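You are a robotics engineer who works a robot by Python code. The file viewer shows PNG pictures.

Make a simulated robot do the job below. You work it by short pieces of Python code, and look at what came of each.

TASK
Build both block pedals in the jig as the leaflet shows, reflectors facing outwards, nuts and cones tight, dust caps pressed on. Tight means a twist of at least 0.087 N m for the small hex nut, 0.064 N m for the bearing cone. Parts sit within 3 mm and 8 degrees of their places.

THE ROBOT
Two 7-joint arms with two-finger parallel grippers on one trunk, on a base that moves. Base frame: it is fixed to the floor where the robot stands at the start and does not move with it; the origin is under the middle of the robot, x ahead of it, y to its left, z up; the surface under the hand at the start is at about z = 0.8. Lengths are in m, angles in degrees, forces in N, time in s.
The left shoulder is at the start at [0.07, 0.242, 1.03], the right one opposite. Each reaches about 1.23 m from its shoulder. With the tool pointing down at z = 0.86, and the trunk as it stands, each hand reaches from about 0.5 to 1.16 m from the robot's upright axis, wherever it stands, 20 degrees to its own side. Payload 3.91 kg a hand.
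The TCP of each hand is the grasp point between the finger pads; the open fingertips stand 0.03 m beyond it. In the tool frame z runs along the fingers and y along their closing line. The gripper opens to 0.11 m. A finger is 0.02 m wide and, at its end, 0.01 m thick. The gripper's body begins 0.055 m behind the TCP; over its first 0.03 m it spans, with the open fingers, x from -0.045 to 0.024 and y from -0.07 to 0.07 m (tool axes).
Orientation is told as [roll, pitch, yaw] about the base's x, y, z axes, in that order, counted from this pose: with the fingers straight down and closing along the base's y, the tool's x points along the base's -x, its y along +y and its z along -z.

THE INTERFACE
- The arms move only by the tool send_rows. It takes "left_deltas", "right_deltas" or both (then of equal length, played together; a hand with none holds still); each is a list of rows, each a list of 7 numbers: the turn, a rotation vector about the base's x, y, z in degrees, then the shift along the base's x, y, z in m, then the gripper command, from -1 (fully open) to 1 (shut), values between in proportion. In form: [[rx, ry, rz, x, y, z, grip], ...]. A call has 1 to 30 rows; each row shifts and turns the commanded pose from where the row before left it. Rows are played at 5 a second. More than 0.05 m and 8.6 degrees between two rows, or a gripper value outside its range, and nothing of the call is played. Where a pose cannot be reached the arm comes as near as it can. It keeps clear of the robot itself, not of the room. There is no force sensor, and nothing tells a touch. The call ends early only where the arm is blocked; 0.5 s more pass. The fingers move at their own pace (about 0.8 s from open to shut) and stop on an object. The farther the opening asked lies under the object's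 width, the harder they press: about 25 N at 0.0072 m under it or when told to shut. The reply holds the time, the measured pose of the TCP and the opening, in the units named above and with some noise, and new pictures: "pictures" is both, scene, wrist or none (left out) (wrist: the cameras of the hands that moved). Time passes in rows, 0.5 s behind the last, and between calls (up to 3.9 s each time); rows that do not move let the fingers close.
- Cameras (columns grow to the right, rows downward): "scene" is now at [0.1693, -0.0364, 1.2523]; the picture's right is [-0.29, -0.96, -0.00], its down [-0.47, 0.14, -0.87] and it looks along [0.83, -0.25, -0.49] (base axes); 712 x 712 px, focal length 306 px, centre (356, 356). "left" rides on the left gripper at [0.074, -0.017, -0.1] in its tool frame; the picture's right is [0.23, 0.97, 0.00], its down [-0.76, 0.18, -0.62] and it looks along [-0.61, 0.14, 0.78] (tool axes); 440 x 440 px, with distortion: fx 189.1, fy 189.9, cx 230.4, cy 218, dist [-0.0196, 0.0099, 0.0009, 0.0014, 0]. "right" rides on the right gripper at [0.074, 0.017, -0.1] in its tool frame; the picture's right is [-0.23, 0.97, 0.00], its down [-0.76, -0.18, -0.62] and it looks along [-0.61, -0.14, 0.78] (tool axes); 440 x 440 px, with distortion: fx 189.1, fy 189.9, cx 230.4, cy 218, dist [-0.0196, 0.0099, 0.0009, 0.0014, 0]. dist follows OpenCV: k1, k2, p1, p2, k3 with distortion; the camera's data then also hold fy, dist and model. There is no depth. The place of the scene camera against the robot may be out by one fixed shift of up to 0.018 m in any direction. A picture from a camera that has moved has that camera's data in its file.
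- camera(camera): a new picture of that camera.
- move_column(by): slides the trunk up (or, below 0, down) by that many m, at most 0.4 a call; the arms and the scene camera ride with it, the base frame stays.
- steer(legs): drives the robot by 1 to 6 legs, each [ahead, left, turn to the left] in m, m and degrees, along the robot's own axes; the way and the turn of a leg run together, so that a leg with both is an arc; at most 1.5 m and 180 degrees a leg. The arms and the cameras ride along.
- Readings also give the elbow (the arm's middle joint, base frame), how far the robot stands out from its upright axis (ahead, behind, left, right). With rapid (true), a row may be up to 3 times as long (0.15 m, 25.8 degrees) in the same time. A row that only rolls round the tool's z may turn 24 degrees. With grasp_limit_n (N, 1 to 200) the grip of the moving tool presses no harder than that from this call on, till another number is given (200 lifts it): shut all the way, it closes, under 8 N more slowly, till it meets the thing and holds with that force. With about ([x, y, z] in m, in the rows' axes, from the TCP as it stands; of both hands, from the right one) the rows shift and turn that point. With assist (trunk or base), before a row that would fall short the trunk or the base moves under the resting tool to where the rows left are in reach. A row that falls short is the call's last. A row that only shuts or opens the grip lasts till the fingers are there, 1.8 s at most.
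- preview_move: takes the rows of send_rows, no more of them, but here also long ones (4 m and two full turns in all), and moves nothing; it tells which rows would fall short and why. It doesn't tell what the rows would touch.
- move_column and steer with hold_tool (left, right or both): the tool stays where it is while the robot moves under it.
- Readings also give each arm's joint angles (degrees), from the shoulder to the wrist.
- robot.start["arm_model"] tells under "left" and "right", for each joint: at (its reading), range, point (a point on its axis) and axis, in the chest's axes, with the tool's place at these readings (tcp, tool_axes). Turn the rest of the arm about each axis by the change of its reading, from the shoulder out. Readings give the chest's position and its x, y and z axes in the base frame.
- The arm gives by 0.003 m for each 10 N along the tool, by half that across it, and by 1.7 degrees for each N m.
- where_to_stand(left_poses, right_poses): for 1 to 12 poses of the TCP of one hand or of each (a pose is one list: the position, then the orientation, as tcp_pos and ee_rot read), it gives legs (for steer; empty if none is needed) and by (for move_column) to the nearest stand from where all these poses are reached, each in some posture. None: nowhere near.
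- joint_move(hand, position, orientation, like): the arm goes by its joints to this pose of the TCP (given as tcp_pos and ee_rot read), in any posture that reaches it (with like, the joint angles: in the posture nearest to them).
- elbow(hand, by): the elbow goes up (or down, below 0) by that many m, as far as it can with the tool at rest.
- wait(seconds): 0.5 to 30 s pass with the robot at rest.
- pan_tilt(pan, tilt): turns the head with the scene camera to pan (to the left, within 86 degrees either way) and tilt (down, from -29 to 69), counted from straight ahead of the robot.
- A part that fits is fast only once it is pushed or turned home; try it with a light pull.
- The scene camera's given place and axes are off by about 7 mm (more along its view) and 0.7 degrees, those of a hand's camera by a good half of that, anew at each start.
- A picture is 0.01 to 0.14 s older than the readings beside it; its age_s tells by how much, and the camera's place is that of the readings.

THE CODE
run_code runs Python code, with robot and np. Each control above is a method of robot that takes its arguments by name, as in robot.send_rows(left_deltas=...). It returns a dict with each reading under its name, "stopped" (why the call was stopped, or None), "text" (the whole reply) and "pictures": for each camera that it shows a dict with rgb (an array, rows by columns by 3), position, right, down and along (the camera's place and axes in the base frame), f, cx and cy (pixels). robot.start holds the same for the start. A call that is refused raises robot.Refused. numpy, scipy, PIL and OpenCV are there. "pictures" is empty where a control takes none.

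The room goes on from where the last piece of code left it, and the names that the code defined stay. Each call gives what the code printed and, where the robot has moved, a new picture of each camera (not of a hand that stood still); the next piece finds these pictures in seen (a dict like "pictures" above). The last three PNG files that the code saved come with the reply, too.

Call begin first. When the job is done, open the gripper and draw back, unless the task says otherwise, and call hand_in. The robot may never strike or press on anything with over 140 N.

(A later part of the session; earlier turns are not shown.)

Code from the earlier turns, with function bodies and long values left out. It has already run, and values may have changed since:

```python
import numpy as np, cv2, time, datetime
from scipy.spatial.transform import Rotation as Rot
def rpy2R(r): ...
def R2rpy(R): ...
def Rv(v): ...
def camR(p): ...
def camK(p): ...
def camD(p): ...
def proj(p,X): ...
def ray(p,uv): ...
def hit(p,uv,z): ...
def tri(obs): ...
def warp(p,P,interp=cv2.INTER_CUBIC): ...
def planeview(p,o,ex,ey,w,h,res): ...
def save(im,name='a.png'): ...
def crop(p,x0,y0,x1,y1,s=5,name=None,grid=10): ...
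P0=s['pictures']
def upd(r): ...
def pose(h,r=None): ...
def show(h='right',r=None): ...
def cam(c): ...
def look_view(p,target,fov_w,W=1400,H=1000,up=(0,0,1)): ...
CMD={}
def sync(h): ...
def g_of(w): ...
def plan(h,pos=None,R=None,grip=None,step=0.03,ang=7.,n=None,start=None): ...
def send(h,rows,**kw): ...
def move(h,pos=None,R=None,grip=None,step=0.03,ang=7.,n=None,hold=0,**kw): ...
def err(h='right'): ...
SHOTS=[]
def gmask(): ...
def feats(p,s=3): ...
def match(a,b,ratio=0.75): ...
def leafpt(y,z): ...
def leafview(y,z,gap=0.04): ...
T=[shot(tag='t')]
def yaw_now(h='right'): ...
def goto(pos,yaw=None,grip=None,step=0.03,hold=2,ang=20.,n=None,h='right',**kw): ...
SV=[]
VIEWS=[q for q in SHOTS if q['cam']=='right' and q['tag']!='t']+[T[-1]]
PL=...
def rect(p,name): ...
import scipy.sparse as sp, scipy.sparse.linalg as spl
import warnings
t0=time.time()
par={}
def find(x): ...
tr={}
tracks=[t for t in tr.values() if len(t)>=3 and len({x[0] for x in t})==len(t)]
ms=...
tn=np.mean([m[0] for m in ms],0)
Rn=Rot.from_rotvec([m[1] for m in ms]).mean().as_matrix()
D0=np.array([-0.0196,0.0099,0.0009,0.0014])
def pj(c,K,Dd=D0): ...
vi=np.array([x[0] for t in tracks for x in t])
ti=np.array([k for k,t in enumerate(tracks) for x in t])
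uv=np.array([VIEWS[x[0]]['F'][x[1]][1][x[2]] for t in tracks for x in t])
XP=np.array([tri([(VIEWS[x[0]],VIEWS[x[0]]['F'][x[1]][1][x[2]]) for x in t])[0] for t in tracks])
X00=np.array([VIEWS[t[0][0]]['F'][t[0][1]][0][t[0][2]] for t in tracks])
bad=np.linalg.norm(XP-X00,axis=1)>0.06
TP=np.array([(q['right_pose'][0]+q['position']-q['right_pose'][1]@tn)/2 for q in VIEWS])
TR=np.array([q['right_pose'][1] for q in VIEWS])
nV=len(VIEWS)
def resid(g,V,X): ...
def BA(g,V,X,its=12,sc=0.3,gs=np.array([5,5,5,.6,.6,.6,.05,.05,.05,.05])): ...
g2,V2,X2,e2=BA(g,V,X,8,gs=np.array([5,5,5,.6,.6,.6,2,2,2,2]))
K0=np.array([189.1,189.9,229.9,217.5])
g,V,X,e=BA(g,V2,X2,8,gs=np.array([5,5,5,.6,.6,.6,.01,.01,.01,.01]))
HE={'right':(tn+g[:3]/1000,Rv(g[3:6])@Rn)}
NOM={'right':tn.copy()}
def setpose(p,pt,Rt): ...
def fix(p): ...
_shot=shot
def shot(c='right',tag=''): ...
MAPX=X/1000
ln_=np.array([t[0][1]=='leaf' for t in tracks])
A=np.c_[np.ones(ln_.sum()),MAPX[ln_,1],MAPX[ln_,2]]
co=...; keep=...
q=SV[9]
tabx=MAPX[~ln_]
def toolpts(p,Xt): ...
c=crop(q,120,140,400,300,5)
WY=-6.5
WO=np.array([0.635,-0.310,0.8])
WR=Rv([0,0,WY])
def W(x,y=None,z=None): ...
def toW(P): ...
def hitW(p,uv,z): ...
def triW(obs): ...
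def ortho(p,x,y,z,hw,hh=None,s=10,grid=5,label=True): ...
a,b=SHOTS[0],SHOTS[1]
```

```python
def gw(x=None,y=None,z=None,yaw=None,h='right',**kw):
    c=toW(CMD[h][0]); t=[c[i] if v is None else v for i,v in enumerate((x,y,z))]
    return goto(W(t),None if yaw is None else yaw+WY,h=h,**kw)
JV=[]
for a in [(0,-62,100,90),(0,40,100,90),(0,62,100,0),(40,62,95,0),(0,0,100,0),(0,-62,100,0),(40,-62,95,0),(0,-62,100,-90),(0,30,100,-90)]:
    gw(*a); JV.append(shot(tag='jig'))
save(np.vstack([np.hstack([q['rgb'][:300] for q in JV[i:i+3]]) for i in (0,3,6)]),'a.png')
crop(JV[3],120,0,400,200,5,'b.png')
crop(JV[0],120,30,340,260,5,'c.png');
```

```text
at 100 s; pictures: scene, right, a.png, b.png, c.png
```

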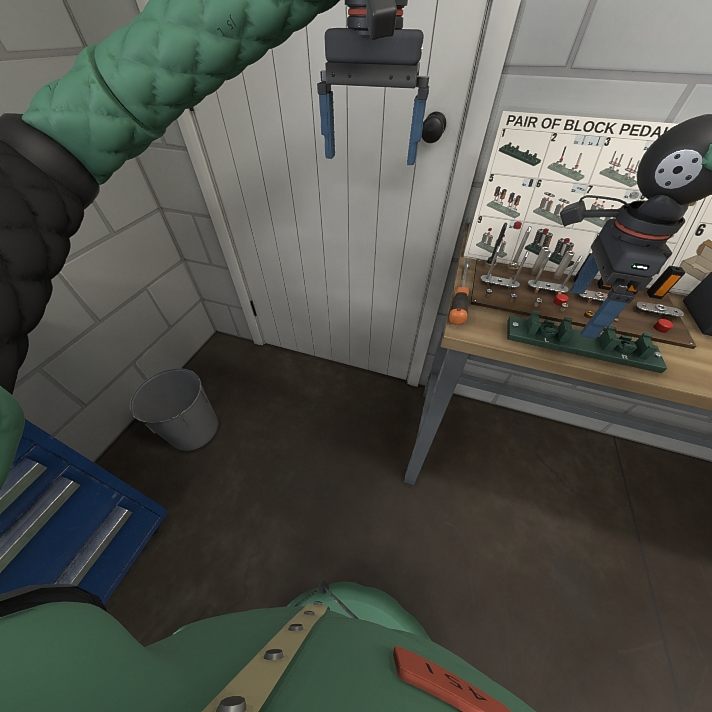

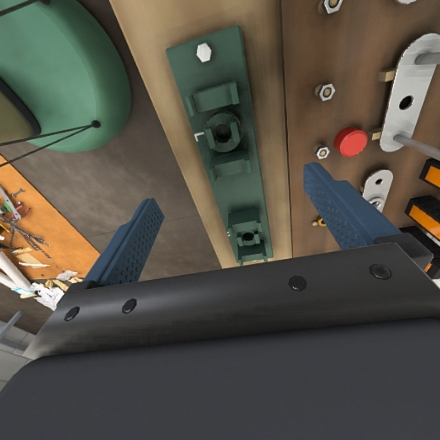

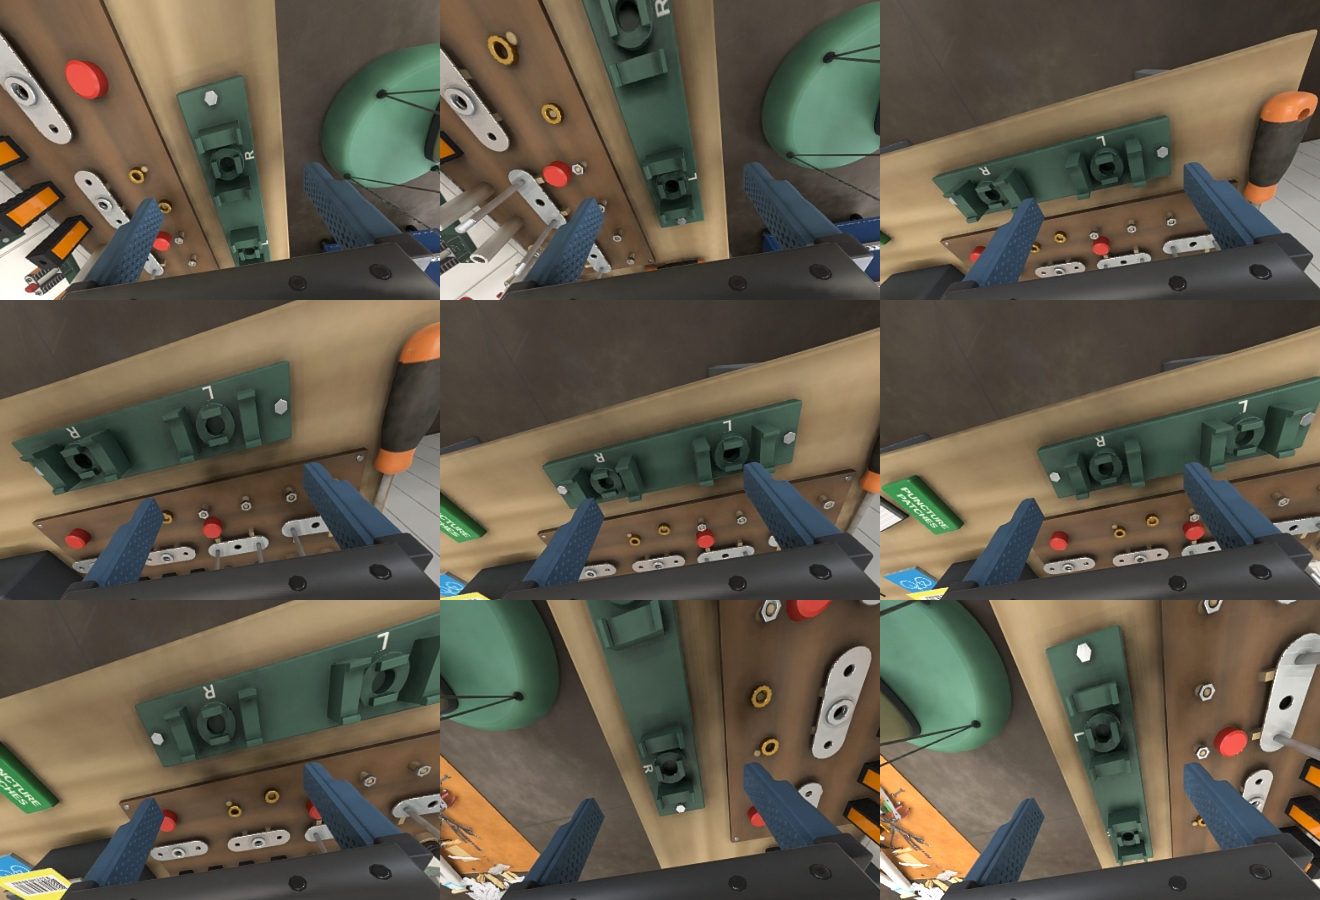

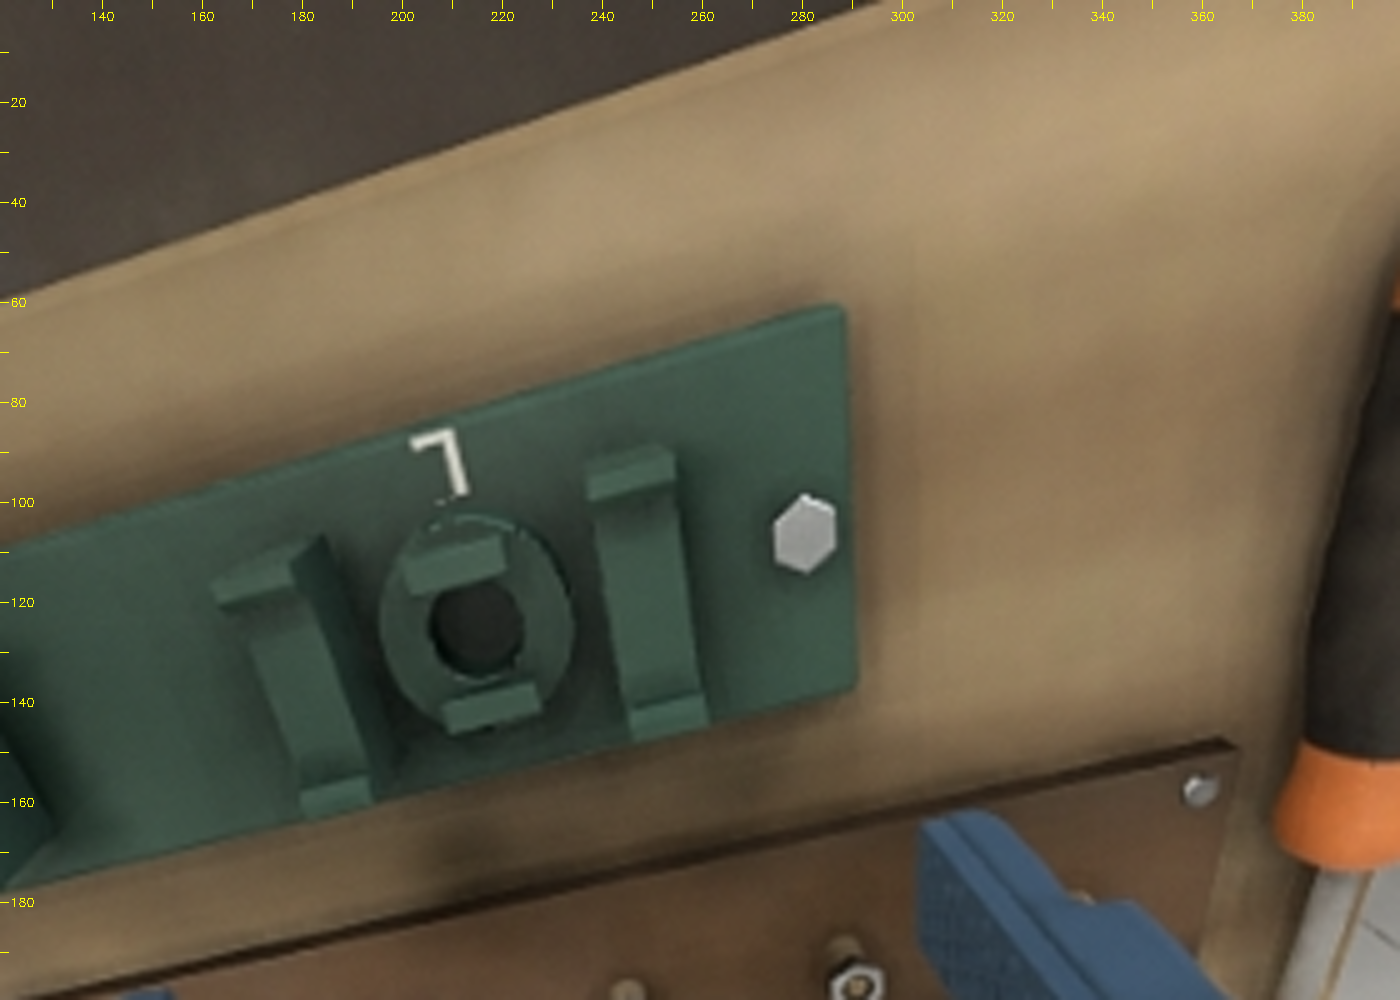

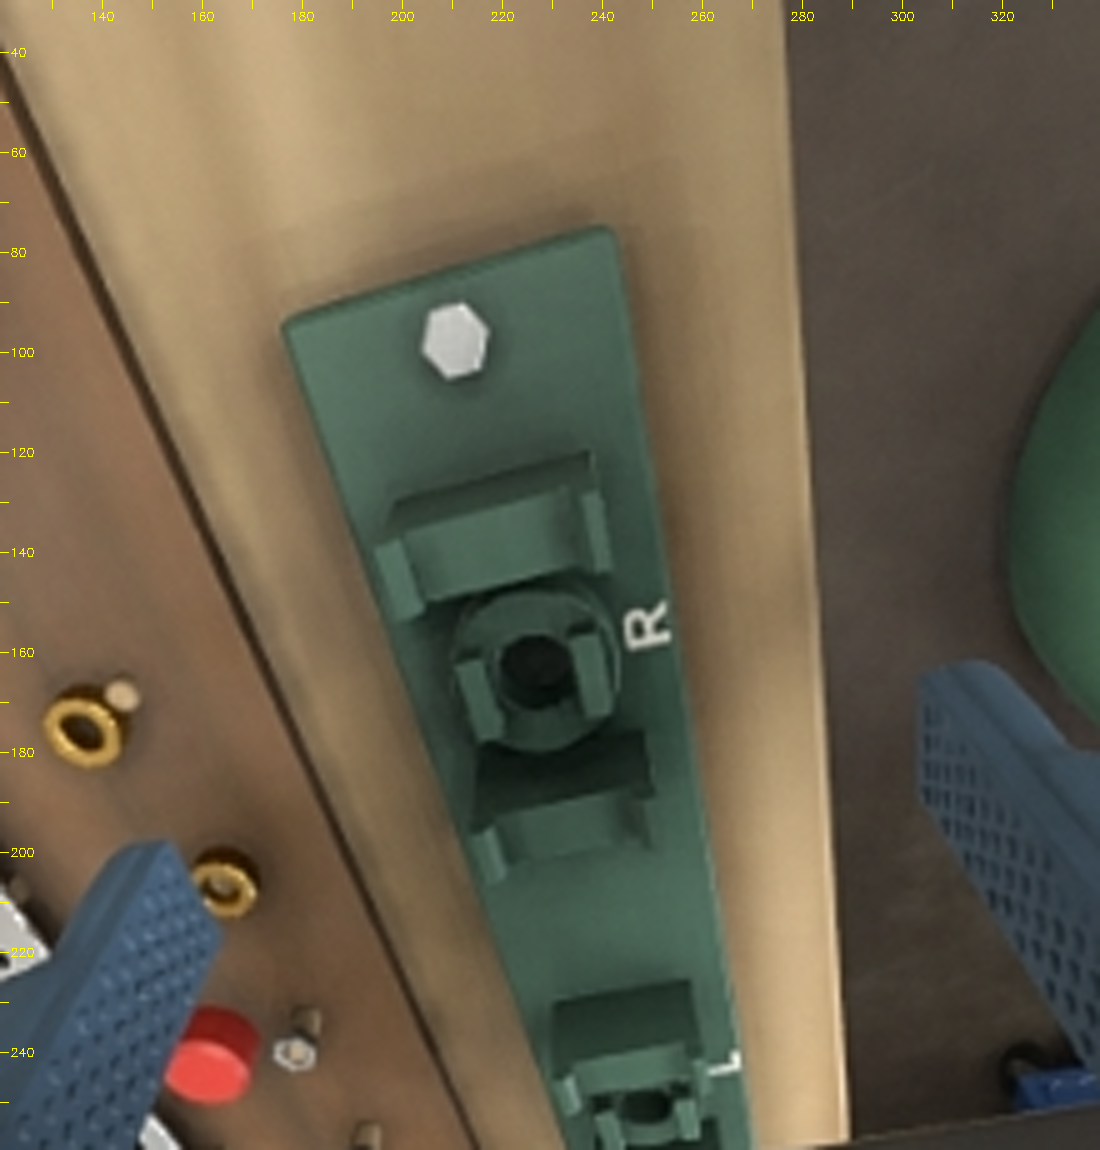

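```python
lib4=r'''
from scipy.ndimage import gaussian_filter1d, map_coordinates
LUM=np.array([.3,.59,.11]); GRN=np.array([-1.,1,0]); 
def fmask(p):
    if 'mask' in p: return p['mask']
    im=p['rgb'].astype(int); m=np.ones(im.shape[:2],np.uint8)
    if p['cam']!='scene':
        blue=(im[...,2]>im[...,0]*1.25+6)&(im[...,2]>im[...,1]*1.08+2)
        blue=cv2.morphologyEx(blue.astype(np.uint8),cv2.MORPH_OPEN,np.ones((3,3)))
        m[cv2.dilate(blue,np.ones((5,5)))>0]=0
        if p['cam']=='right': cv2.fillPoly(m,[np.array([[0,372],[58,280],[143,278],[335,244],[382,230],[412,228],[440,255],[440,440],[0,440]])],0)
        else: cv2.fillPoly(m,[np.array([[0,330],[30,255],[70,222],[135,238],[360,268],[440,380],[440,440],[0,440]])],0)
    m[:3]=0;m[-3:]=0;m[:,:3]=0;m[:,-3:]=0
    p['mask']=m; return m
def seg(a,b,n=None,d=3.):
    a=np.array(a,float);b=np.array(b,float); t=(np.arange(n)+.5)/n
    return a+t[:,None]*(b-a),np.tile((b-a)/max(np.linalg.norm(b-a),1e-9),(n,1))
def circ(c,r,n=24,a0=0,a1=360,R=None):
    t=np.radians(a0+(np.arange(n)+.5)/n*(a1-a0)); P=np.c_[np.cos(t),np.sin(t),0*t]*r; T=np.c_[-np.sin(t),np.cos(t),0*t]
    if R is not None: P=P@R.T;T=T@R.T
    return np.array(c,float)+P,T
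def cyl(a,b,r,C,n=10):
    """two silhouette lines, each with the outside to the right of its tangent as seen"""
    a=np.array(a,float);b=np.array(b,float); ax=(b-a)/np.linalg.norm(b-a); v=C-a; v=v-ax*(v@ax); D=np.linalg.norm(v); v/=D; s=np.cross(ax,v)
    k=r/D; q=np.sqrt(1-k*k); o1=r*(k*v+q*s); o2=r*(k*v-q*s)
    return seg(a+o1,b+o1,n),seg(b+o2,a+o2,n)
def poly(V,ns):
    out=[seg(V[i],V[(i+1)%len(V)],ns if np.isscalar(ns) else ns[i]) for i in range(len(V))]
    return np.vstack([o[0] for o in out]),np.vstack([o[1] for o in out])
def E(pt,ch=None,name='',ok=None,thr=4.,w=1.):
    """ch: colour vector that is higher inside (left of the tangent) than outside; None: any edge"""
    return dict(P=pt[0],T=pt[1],ch=ch,name=name,ok=ok,thr=thr,w=w)
def moved(p,v):
    q={k:p[k] for k in ('f','cx','cy','cam') }
    for k in ('fy','dist'):
        if k in p: q[k]=p[k]
    setpose(q,p['tp']+WR@v[:3]/1000,Rv(WR@v[3:])@p['tR']); return q
def search(p,es,rng):
    im=p['rgb'].astype(np.float32); m=fmask(p); out=[]; H,Wd=m.shape
    for e in es:
        X=W(e['P']); u=proj(p,X); t=proj(p,W(e['P']+0.05*e['T']))-u; t/=np.linalg.norm(t,axis=1,keepdims=True)+1e-12
        n=np.c_[-t[:,1],t[:,0]]
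        c=(X-p['position'])@camR(p); vis=(c[:,2]>0.02)&(np.abs(c[:,:2]/c[:,2:]).max(1)<1.35)
        u=np.where(vis[:,None],u,-50); 
        s=np.arange(-rng-2.5,rng+2.51,.25); G=u[:,None]+s[None,:,None]*n[:,None]
        pr=np.mean([cv2.remap(im,(G[...,0]+k*t[:,None,0]).astype(np.float32),(G[...,1]+k*t[:,None,1]).astype(np.float32),cv2.INTER_CUBIC) for k in (-.6,0,.6)],0)
        d=gaussian_filter1d(pr,2.0,axis=1,order=1,mode='nearest')*4
        sc=np.linalg.norm(d,axis=2)/1.7 if e['ch'] is None else -(d@e['ch'])
        pk=(sc[:,1:-1]>=sc[:,:-2])&(sc[:,1:-1]>sc[:,2:])&(np.abs(s[1:-1])<=rng)
        val=np.where(pk,sc[:,1:-1]*np.exp(-.5*(s[1:-1]/(rng*1.0))**2),-1); j=val.argmax(1)+1; i=np.arange(len(u))
        a,b,c_=sc[i,j-1],sc[i,j],sc[i,j+1]; off=s[j]+.25*np.clip(.5*(a-c_)/np.minimum(a-2*b+c_,-1e-9),-1,1)
        q=u+off[:,None]*n; ii=np.clip(np.round(q).astype(int),0,[Wd-1,H-1])
        good=vis&(val.max(1)>0)&(b>e['thr'])&(m[ii[:,1],ii[:,0]]>0)
        if e['ok'] is not None:
            good&=e['ok'](pr[i,np.clip(j-8,0,None)],pr[i,np.clip(j+8,0,len(s)-1)])
        out.append((q,n,good*np.minimum(1,b/(2.5*e['thr']))*e['w']))
    return np.vstack([o[0] for o in out]),np.vstack([o[1] for o in out]),np.concatenate([o[2] for o in out])
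def fit(model,P,free,views,rngs=(3,2,1.2,1.),pose=False,prior=None,psd=(.7,.7,.7,.07,.07,.07),sig=0.35,verbose=True):
    """model(P,C,view)->edges in W mm. Fits the params in free, and with pose the views' tool poses too."""
    P=dict(P); P0=dict(P); nf=len(free); prior=prior or {}; nv=len(views)*6 if pose else 0
    def pts(P,p,q=None): return np.vstack([e['P'] for e in model(P,toW(p['position']),p)])
    for rng in rngs:
        Ms=[search(p,model(P,toW(p['position']),p),rng) for p in views]
        for inner in range(3):
            H=np.zeros((nf+nv,)*2); gq=np.zeros(nf+nv); rs=[]
            for k,(p,(q,n,w)) in enumerate(zip(views,Ms)):
                s=w>0
                X=pts(P,p)[s]; f=lambda cam,X:((proj(cam,W(X))-q[s])*n[s]).sum(1)
                if s.sum()>0:
                    r=f(p,X); J=[(f(p,pts({**P,a:P[a]+.01},p)[s])-r)/.01 for a in free]; idx=list(range(nf))
                    if pose:
                        J+=[(f(moved(p,np.eye(6)[a]*.01),X)-r)/.01 for a in range(6)]; idx+=list(range(nf+6*k,nf+6*k+6))
                    J=np.array(J).T; ww=w[s]/(1+(r/max(.25,rng*.25))**2)/sig**2
                    H[np.ix_(idx,idx)]+=J.T@(J*ww[:,None]); gq[idx]+=J.T@(ww*r); rs.append(r)
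                else: rs.append(np.zeros(0))
                if pose:
                    x0=np.r_[(p['tp']-p['tp0'])@WR*1000,np.degrees(Rot.from_matrix(p['tR']@p['tR0'].T).as_rotvec())@WR]; pw=1/np.array(p.get('psd',psd))**2
                    i6=np.arange(nf+6*k,nf+6*k+6); H[i6,i6]+=pw; gq[i6]+=pw*x0
            for i,a in enumerate(free):
                pw=1/prior.get(a,10.)**2; H[i,i]+=pw; gq[i]+=pw*(P[a]-P0[a])
            dx=-np.linalg.solve(H,gq)
            for i,a in enumerate(free): P[a]+=dx[i]
            if pose:
                for k,p in enumerate(views):
                    v=dx[nf+6*k:nf+6*k+6]; setpose(p,p['tp']+WR@v[:3]/1000,Rv(WR@v[3:])@p['tR'])
    sd=np.sqrt(np.diag(np.linalg.inv(H))); fit.sd=sd; fit.rs=rs; fit.Ms=Ms
    if verbose:
        r=np.concatenate(rs); print(' '.join('%s=%.2f(%.2f)'%(a,P[a],sd[i]) for i,a in enumerate(free)),'| n',[len(x) for x in rs] if len(rs)<8 else len(r),'med %.2f'%np.median(np.abs(r)))
    return P
def overlay(p,es,box=None,s=5,M=None,pad=15,maxw=1400):
    X=np.vstack([e['P'] for e in es]); u=proj(p,W(X)); H,Wd=p['rgb'].shape[:2]
    if box is None:
        k=(u[:,0]>0)&(u[:,0]<Wd)&(u[:,1]>0)&(u[:,1]<H)
        box=[max(0,int(u[k,0].min()-pad)),max(0,int(u[k,1].min()-pad)),min(Wd,int(u[k,0].max()+pad)),min(H,int(u[k,1].max()+pad))]
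    c=crop(p,*box,s)
    for i,a in enumerate(u):
        if np.abs(a).max()<2000: cv2.circle(c,tuple(int(x*16) for x in (a-box[:2]+.5)*s-.5),14,(255,0,0) if M is not None and M[2][i]<=0 else (0,255,255),-1,cv2.LINE_AA,4)
    return c
def tile(ims,n=3):
    h=max(i.shape[0] for i in ims); w=max(i.shape[1] for i in ims); n=min(n,len(ims)); o=np.zeros(((len(ims)+n-1)//n*h,n*w,3),np.uint8)
    for k,i in enumerate(ims): o[k//n*h:k//n*h+i.shape[0],k%n*w:k%n*w+i.shape[1]]=i
    return o
def around(p,X,r=50,ry=None):
    u=proj(p,W(X))[0]; H,Wd=p['rgb'].shape[:2]; ry=ry or r
    x0=int(np.clip(u[0]-r,0,Wd-2*r)); y0=int(np.clip(u[1]-ry,0,H-2*ry)); return [x0,y0,x0+2*r,y0+2*ry]
'''
open('lib4.py','w').write(lib4); exec(lib4)
isg=lambda c:(c[:,1]>c[:,0]*1.12)&(c[:,1]>c[:,2])
isw=lambda c:(c[:,0]>c[:,1]*1.05)&(c[:,1]>c[:,2]*1.15)
def xf(pt,P,pre):
    R=Rv([0,0,P[pre+'a']]); return pt[0]@R.T+[P[pre+'x'],P[pre+'y'],0],pt[1]@R.T
def static(P,C,p=None):
    es=[]; L,Wd,z=P['jL'],P['jW'],P['jz']; ok=lambda a,b:isg(a)&isw(b)
    for (a,b,n,out) in [((-Wd,-L+3),(-Wd,L-3),60,C[0]<-Wd),((Wd,L-3),(Wd,-L+3),60,C[0]>Wd),((-Wd+3,L),(Wd-3,L),24,C[1]>L),((Wd-3,-L),(-Wd+3,-L),24,C[1]<-L)]:
        zz=P['tz'] if out else z-P['jb']
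        es.append(E(xf(seg((*b,zz),(*a,zz),n),P,'j'),GRN*1.5-LUM*.3,'jig',ok,w=0.4 if out else 1))
    for sg in (1,-1):
        t=np.radians(np.arange(6)*60); V=np.c_[np.cos(t)*P['br'],np.sin(t)*P['br']+sg*P['by'],np.full(6,P['bz'])]
        es.append(E(xf(poly(V,4),P,'j'),LUM,'bolt',thr=10))
    es.append(E(xf(seg((P['tx'],170,P['tz']-1),(P['tx'],-330,P['tz']-1),70),P,'j'),LUM,'table',lambda a,b:isw(a)&(C[0]>P['tx']),thr=6,w=.5))
    bx,b0,b1,bz=P['ox'],P['oy0'],P['oy1'],P['oz']
    fr=C[0]<bx-10
    es.append(E(xf(seg((bx,b1-3,bz),(bx,b0+3,bz),70),P,'j'),LUM if fr else -LUM,'board',lambda a,b:np.full(len(a),abs(C[0]-bx+15)>25),thr=4,w=.5))
    for k,(sx,sy) in enumerate([('sx','sy0'),('sx','sy1')]):
        es.append(E(xf(circ((P[sx],P[sy],P['sz']),P['sr'],12),P,'j'),np.array([0,.3,.7]),'screw',thr=8))
    return es
SP=dict(jx=0,jy=0,ja=0,jL=124,jW=27.5,jz=14.5,jb=0,tz=0,br=5.3,by=116,bz=18,tx=-56,ox=58,oy0=-207,oy1=207,oz=4,sx=66,sy0=-200,sy1=200,sz=5,sr=3)
save(tile([ortho(SV[i],100,0,4,240,170,s=2.8,grid=10) for i in (9,2)],1),'a.png')
save(overlay(JV[3],static(SP,toW(JV[3]['position'])),[0,0,440,290],3),'b.png')
```

```text
at 100 s; pictures: a.png, b.png
```

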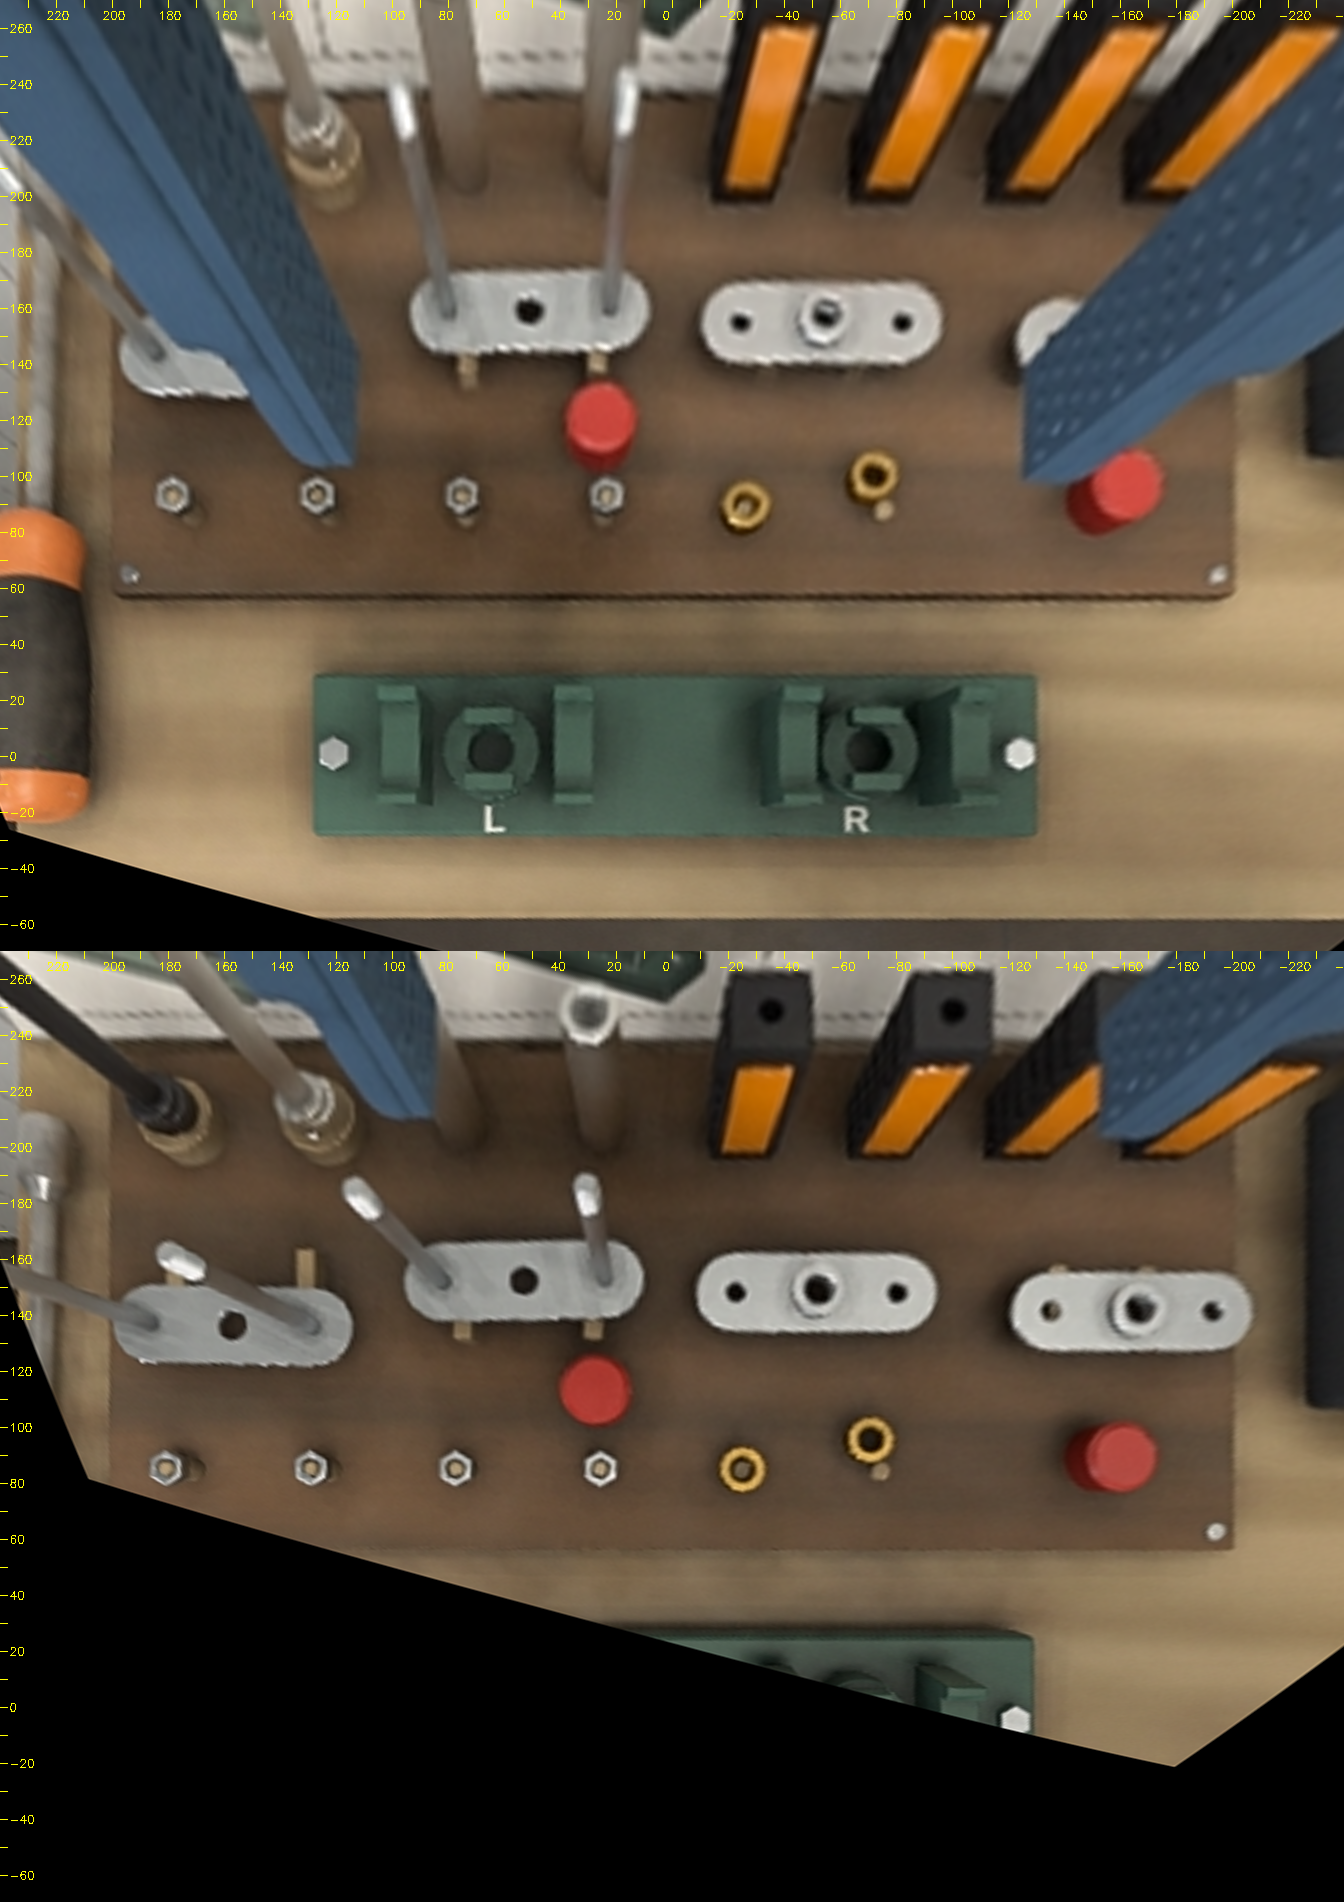

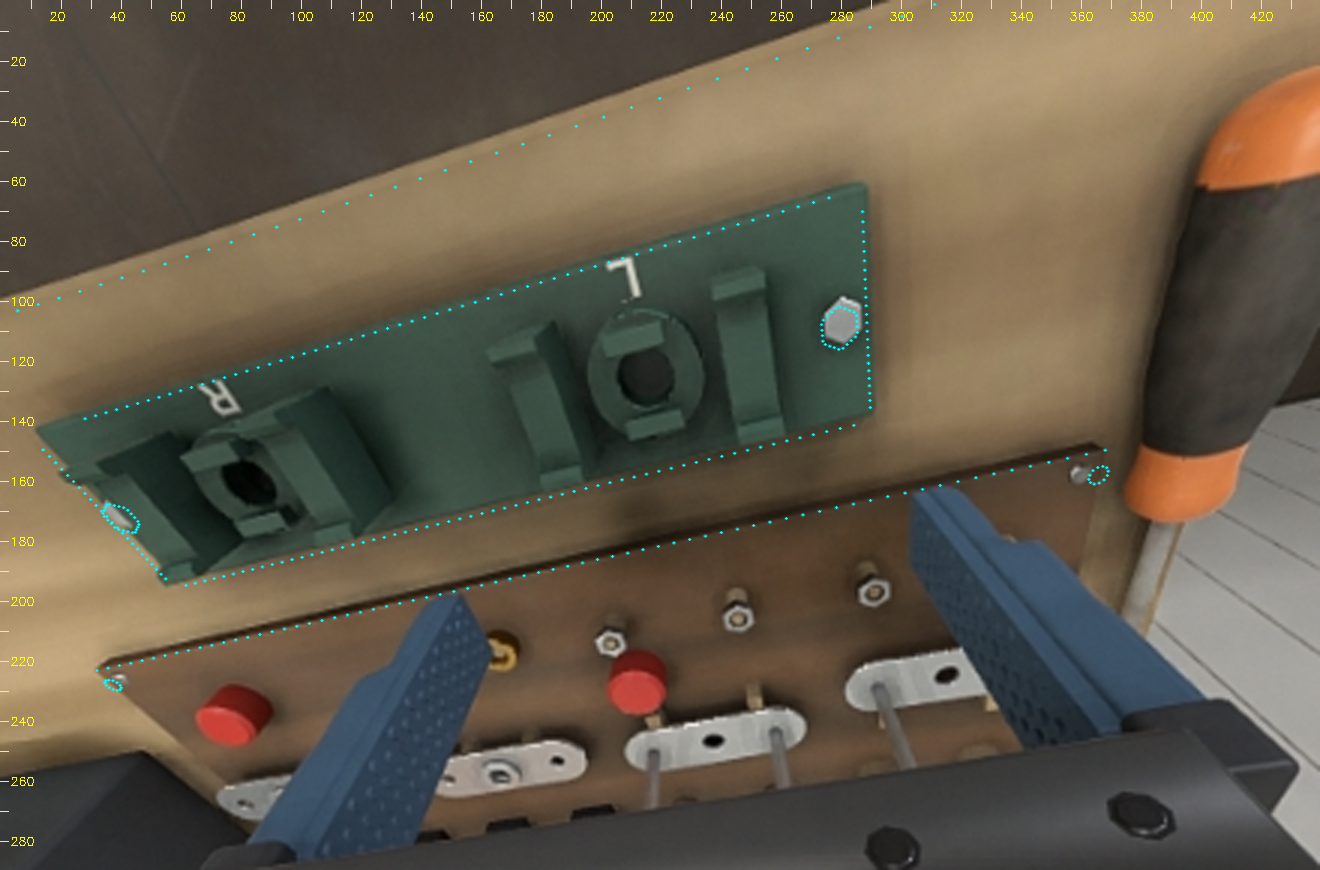

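```python
def static(P,C,p=None):
    es=[]; L,Wd,z=P['jL'],P['jW'],P['jz']; ok=lambda a,b:isg(a)&isw(b)
    for (a,b,n,out) in [((-Wd,-L+3),(-Wd,L-3),60,C[0]<-Wd),((Wd,L-3),(Wd,-L+3),60,C[0]>Wd),((-Wd+3,L),(Wd-3,L),24,C[1]>L),((Wd-3,-L),(-Wd+3,-L),24,C[1]<-L)]:
        zz=P['tz'] if out else z-P['jb']
        es.append(E(xf(seg((*b,zz),(*a,zz),n),P,'j'),GRN*1.5-LUM*.3,'jig',ok,w=0.3 if out else 1))
    for sg in (1,-1):
        t=np.radians(np.arange(6)*60); V=np.c_[np.cos(t)*P['br'],np.sin(t)*P['br']+sg*P['by'],np.full(6,P['bz'])]
        es.append(E(xf(poly(V,4),P,'j'),LUM,'bolt',thr=10))
    es.append(E(xf(seg((P['tx'],170,P['tz']-1),(P['tx'],-330,P['tz']-1),70),P,'j'),LUM,'table',lambda a,b:isw(a)&(C[0]>P['tx']),thr=6,w=.5))
    bx,b0,b1,bz=P['ox'],P['oy0'],P['oy1'],P['oz']
    fr=C[0]<bx-10
    es.append(E(xf(seg((bx,b1-3,bz),(bx,b0+3,bz),70),P,'j'),LUM if fr else -LUM,'board',lambda a,b:np.full(len(a),C[0]>bx or C[0]<bx-45),thr=3,w=.3 if fr else .6))
    es.append(E(xf(seg((bx+3,b0,bz),(bx+130,b0,bz),24),P,'j'),-LUM,'board',lambda a,b:isw(a)&isw(b)&(C[1]>b0),thr=3,w=.6))
    es.append(E(xf(seg((bx+170,b1,bz),(bx+3,b1,bz),30),P,'j'),-LUM,'board',lambda a,b:isw(a)&isw(b)&(C[1]<b1),thr=3,w=.6))
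    for k,(sx,sy) in enumerate([('sx','sy0'),('sx','sy1')]):
        es.append(E(xf(circ((P[sx],P[sy],P['sz']),P['sr'],12),P,'j'),np.array([0,.3,.7]),'screw',thr=8,w=.6))
    lz=P['lz']; okl=lambda a,b:(a[:,0]>110)&isg(b)
    for yk in ('ly','ry'):
        y=P[yk]; w_=P['lw']
        es.append(E(xf(seg((-19.5,y+w_,lz),(-26,y+w_,lz),6),P,'j'),LUM,'let',okl,thr=10))
        es.append(E(xf(seg((-25,y-w_,lz),(-24 if yk=='ry' else -19.5,y-w_,lz),1 if yk=='ry' else 6),P,'j'),LUM,'let',okl,thr=10))
    es.append(E(xf(seg((P['lx']-w_,P['ly'],lz),(P['lx']-w_,P['ly']-5,lz),4),P,'j'),LUM,'let',lambda a,b:a[:,0]>110,thr=10))
    es.append(E(xf(seg((P['lx']+w_,P['ly']-5,lz),(P['lx']+w_,P['ly']-2,lz),4),P,'j'),LUM,'let',okl,thr=10))
    return es
SP.update(tx=-58.5,ox=57,oy0=-201,oy1=201,sx=63,sy0=-194,sy1=194,jx=-0.5,lz=14.5,ly=65,ry=-58.3,lw=.8,lx=-26.5,jW=27.7)
AV=SV+JV+[T[-1]]
for q in SV+[T[-1]]: q['tp0']=q['tp'].copy(); q['tR0']=q['tR'].copy(); q['psd']=(.25,.25,.25,.05,.05,.05)
t0=time.time()
SP=fit(static,SP,[k for k in SP if k not in('jb',)],AV,rngs=(3,2,1.2,1),pose=True,prior=dict(ja=1,lw=.2,lz=1,ly=1,ry=1,lx=1))
print(time.time()-t0)
for q,r_ in zip(AV,fit.rs): print(q['id'],len(r_),np.round(np.median(np.abs(r_)),2),np.round((q['tp']-q['tp0'])*1000,2),np.round(np.degrees(Rot.from_matrix(q['tR']@q['tR0'].T).as_rotvec()),2))
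k=len(SV)+3
save(overlay(AV[k],static(SP,toW(AV[k]['position'])),[0,0,440,290],3,fit.Ms[k]),'a.png')
k=len(SV)+8
save(overlay(AV[k],static(SP,toW(AV[k]['position'])),[0,0,440,290],3,fit.Ms[k]),'b.png')
```

```text
jx=-0.57(0.07) jy=0.56(0.07) ja=-0.06(0.01) jL=124.96(0.08) jW=27.89(0.02) jz=12.90(0.18) tz=0.48(0.22) br=5.47(0.02) by=116.01(0.08) bz=17.99(0.18) tx=-57.52(0.05) ox=57.22(0.05) oy0=-197.97(0.14) oy1=197.85(0.15) oz=7.90(0.19) sx=63.92(0.07) sy0=-191.15(0.17) sy1=190.90(0.17) sz=8.19(0.23) sr=2.88(0.04) lz=14.51(0.18) ly=64.14(0.06) ry=-59.14(0.06) lw=0.98(0.02) lx=-25.73(0.04) | n 7659 med 0.11
15.332203388214111
30 386 0.11 [-0.03  0.05 -0.1 ] [-0.06 -0.   -0.01]
31 150 0.18 [ 0.15 -0.13 -0.28] [-0.01 -0.05 -0.  ]
32 130 0.1 [ 0.13  0.01 -0.06] [ 0.   -0.02 -0.  ]
33 77 0.11 [ 0.15  0.09 -0.07] [ 0.01 -0.02 -0.01]
34 256 0.05 [-0.02  0.09 -0.24] [ 0.01  0.   -0.  ]
35 187 0.08 [-0.06  0.14  0.03] [0.02 0.02 0.  ]
36 265 0.14 [ 0.05 -0.08  0.28] [0.03 0.04 0.06]
37 340 0.14 [-0.06 -0.12 -0.02] [ 0.    0.03 -0.  ]
38 365 0.1 [-0.04 -0.01 -0.34] [ 0.01 -0.    0.01]
39 401 0.12 [-0.    0.07 -0.14] [ 0.02 -0.03  0.  ]
40 332 0.1 [-0.08  0.12  0.11] [0.01 0.01 0.01]
41 227 0.16 [ 0.05 -0.01  0.17] [-0.02  0.02 -0.02]
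42 285 0.19 [-0.02  0.08 -0.07] [-0.02  0.04  0.03]
43 331 0.16 [0.01 0.11 0.08] [-0.02  0.03 -0.03]
44 292 0.16 [0.03 0.03 0.19] [-0.01  0.02 -0.01]
45 315 0.12 [ 0.05 -0.08 -0.02] [-0.04  0.02 -0.03]
46 324 0.18 [-0.05 -0.08  0.27] [-0.04  0.02  0.  ]
47 213 0.09 [-0.22  0.02 -0.05] [0.01 0.02 0.04]
48 259 0.08 [ 0.29 -1.11  0.38] [-0.04  0.01  0.06]
49 253 0.08 [ 0.47 -1.4  -0.42] [-0.04 -0.01 -0.01]
50 263 0.16 [-0.29  1.12 -0.82] [ 0.13 -0.04 -0.01]
51 358 0.12 [ 0.91 -0.59  0.45] [-0.04 -0.03 -0.05]
52 291 0.12 [-0.97  0.71  0.6 ] [0.03 0.02 0.03]
53 251 0.14 [-0.33 -0.55  0.05] [ 0.04  0.03 -0.05]
54 297 0.1 [-0.82 -0.08  0.17] [0.02 0.01 0.06]
55 192 0.1 [-0.05 -0.75 -0.05] [0.05 0.01 0.05]
56 223 0.07 [ 0.31 -0.36  0.6 ] [ 0.    0.01 -0.13]
29 396 0.09 [0.04 0.08 0.15] [-0.   -0.01 -0.01]
at 100 s; pictures: a.png, b.png
```

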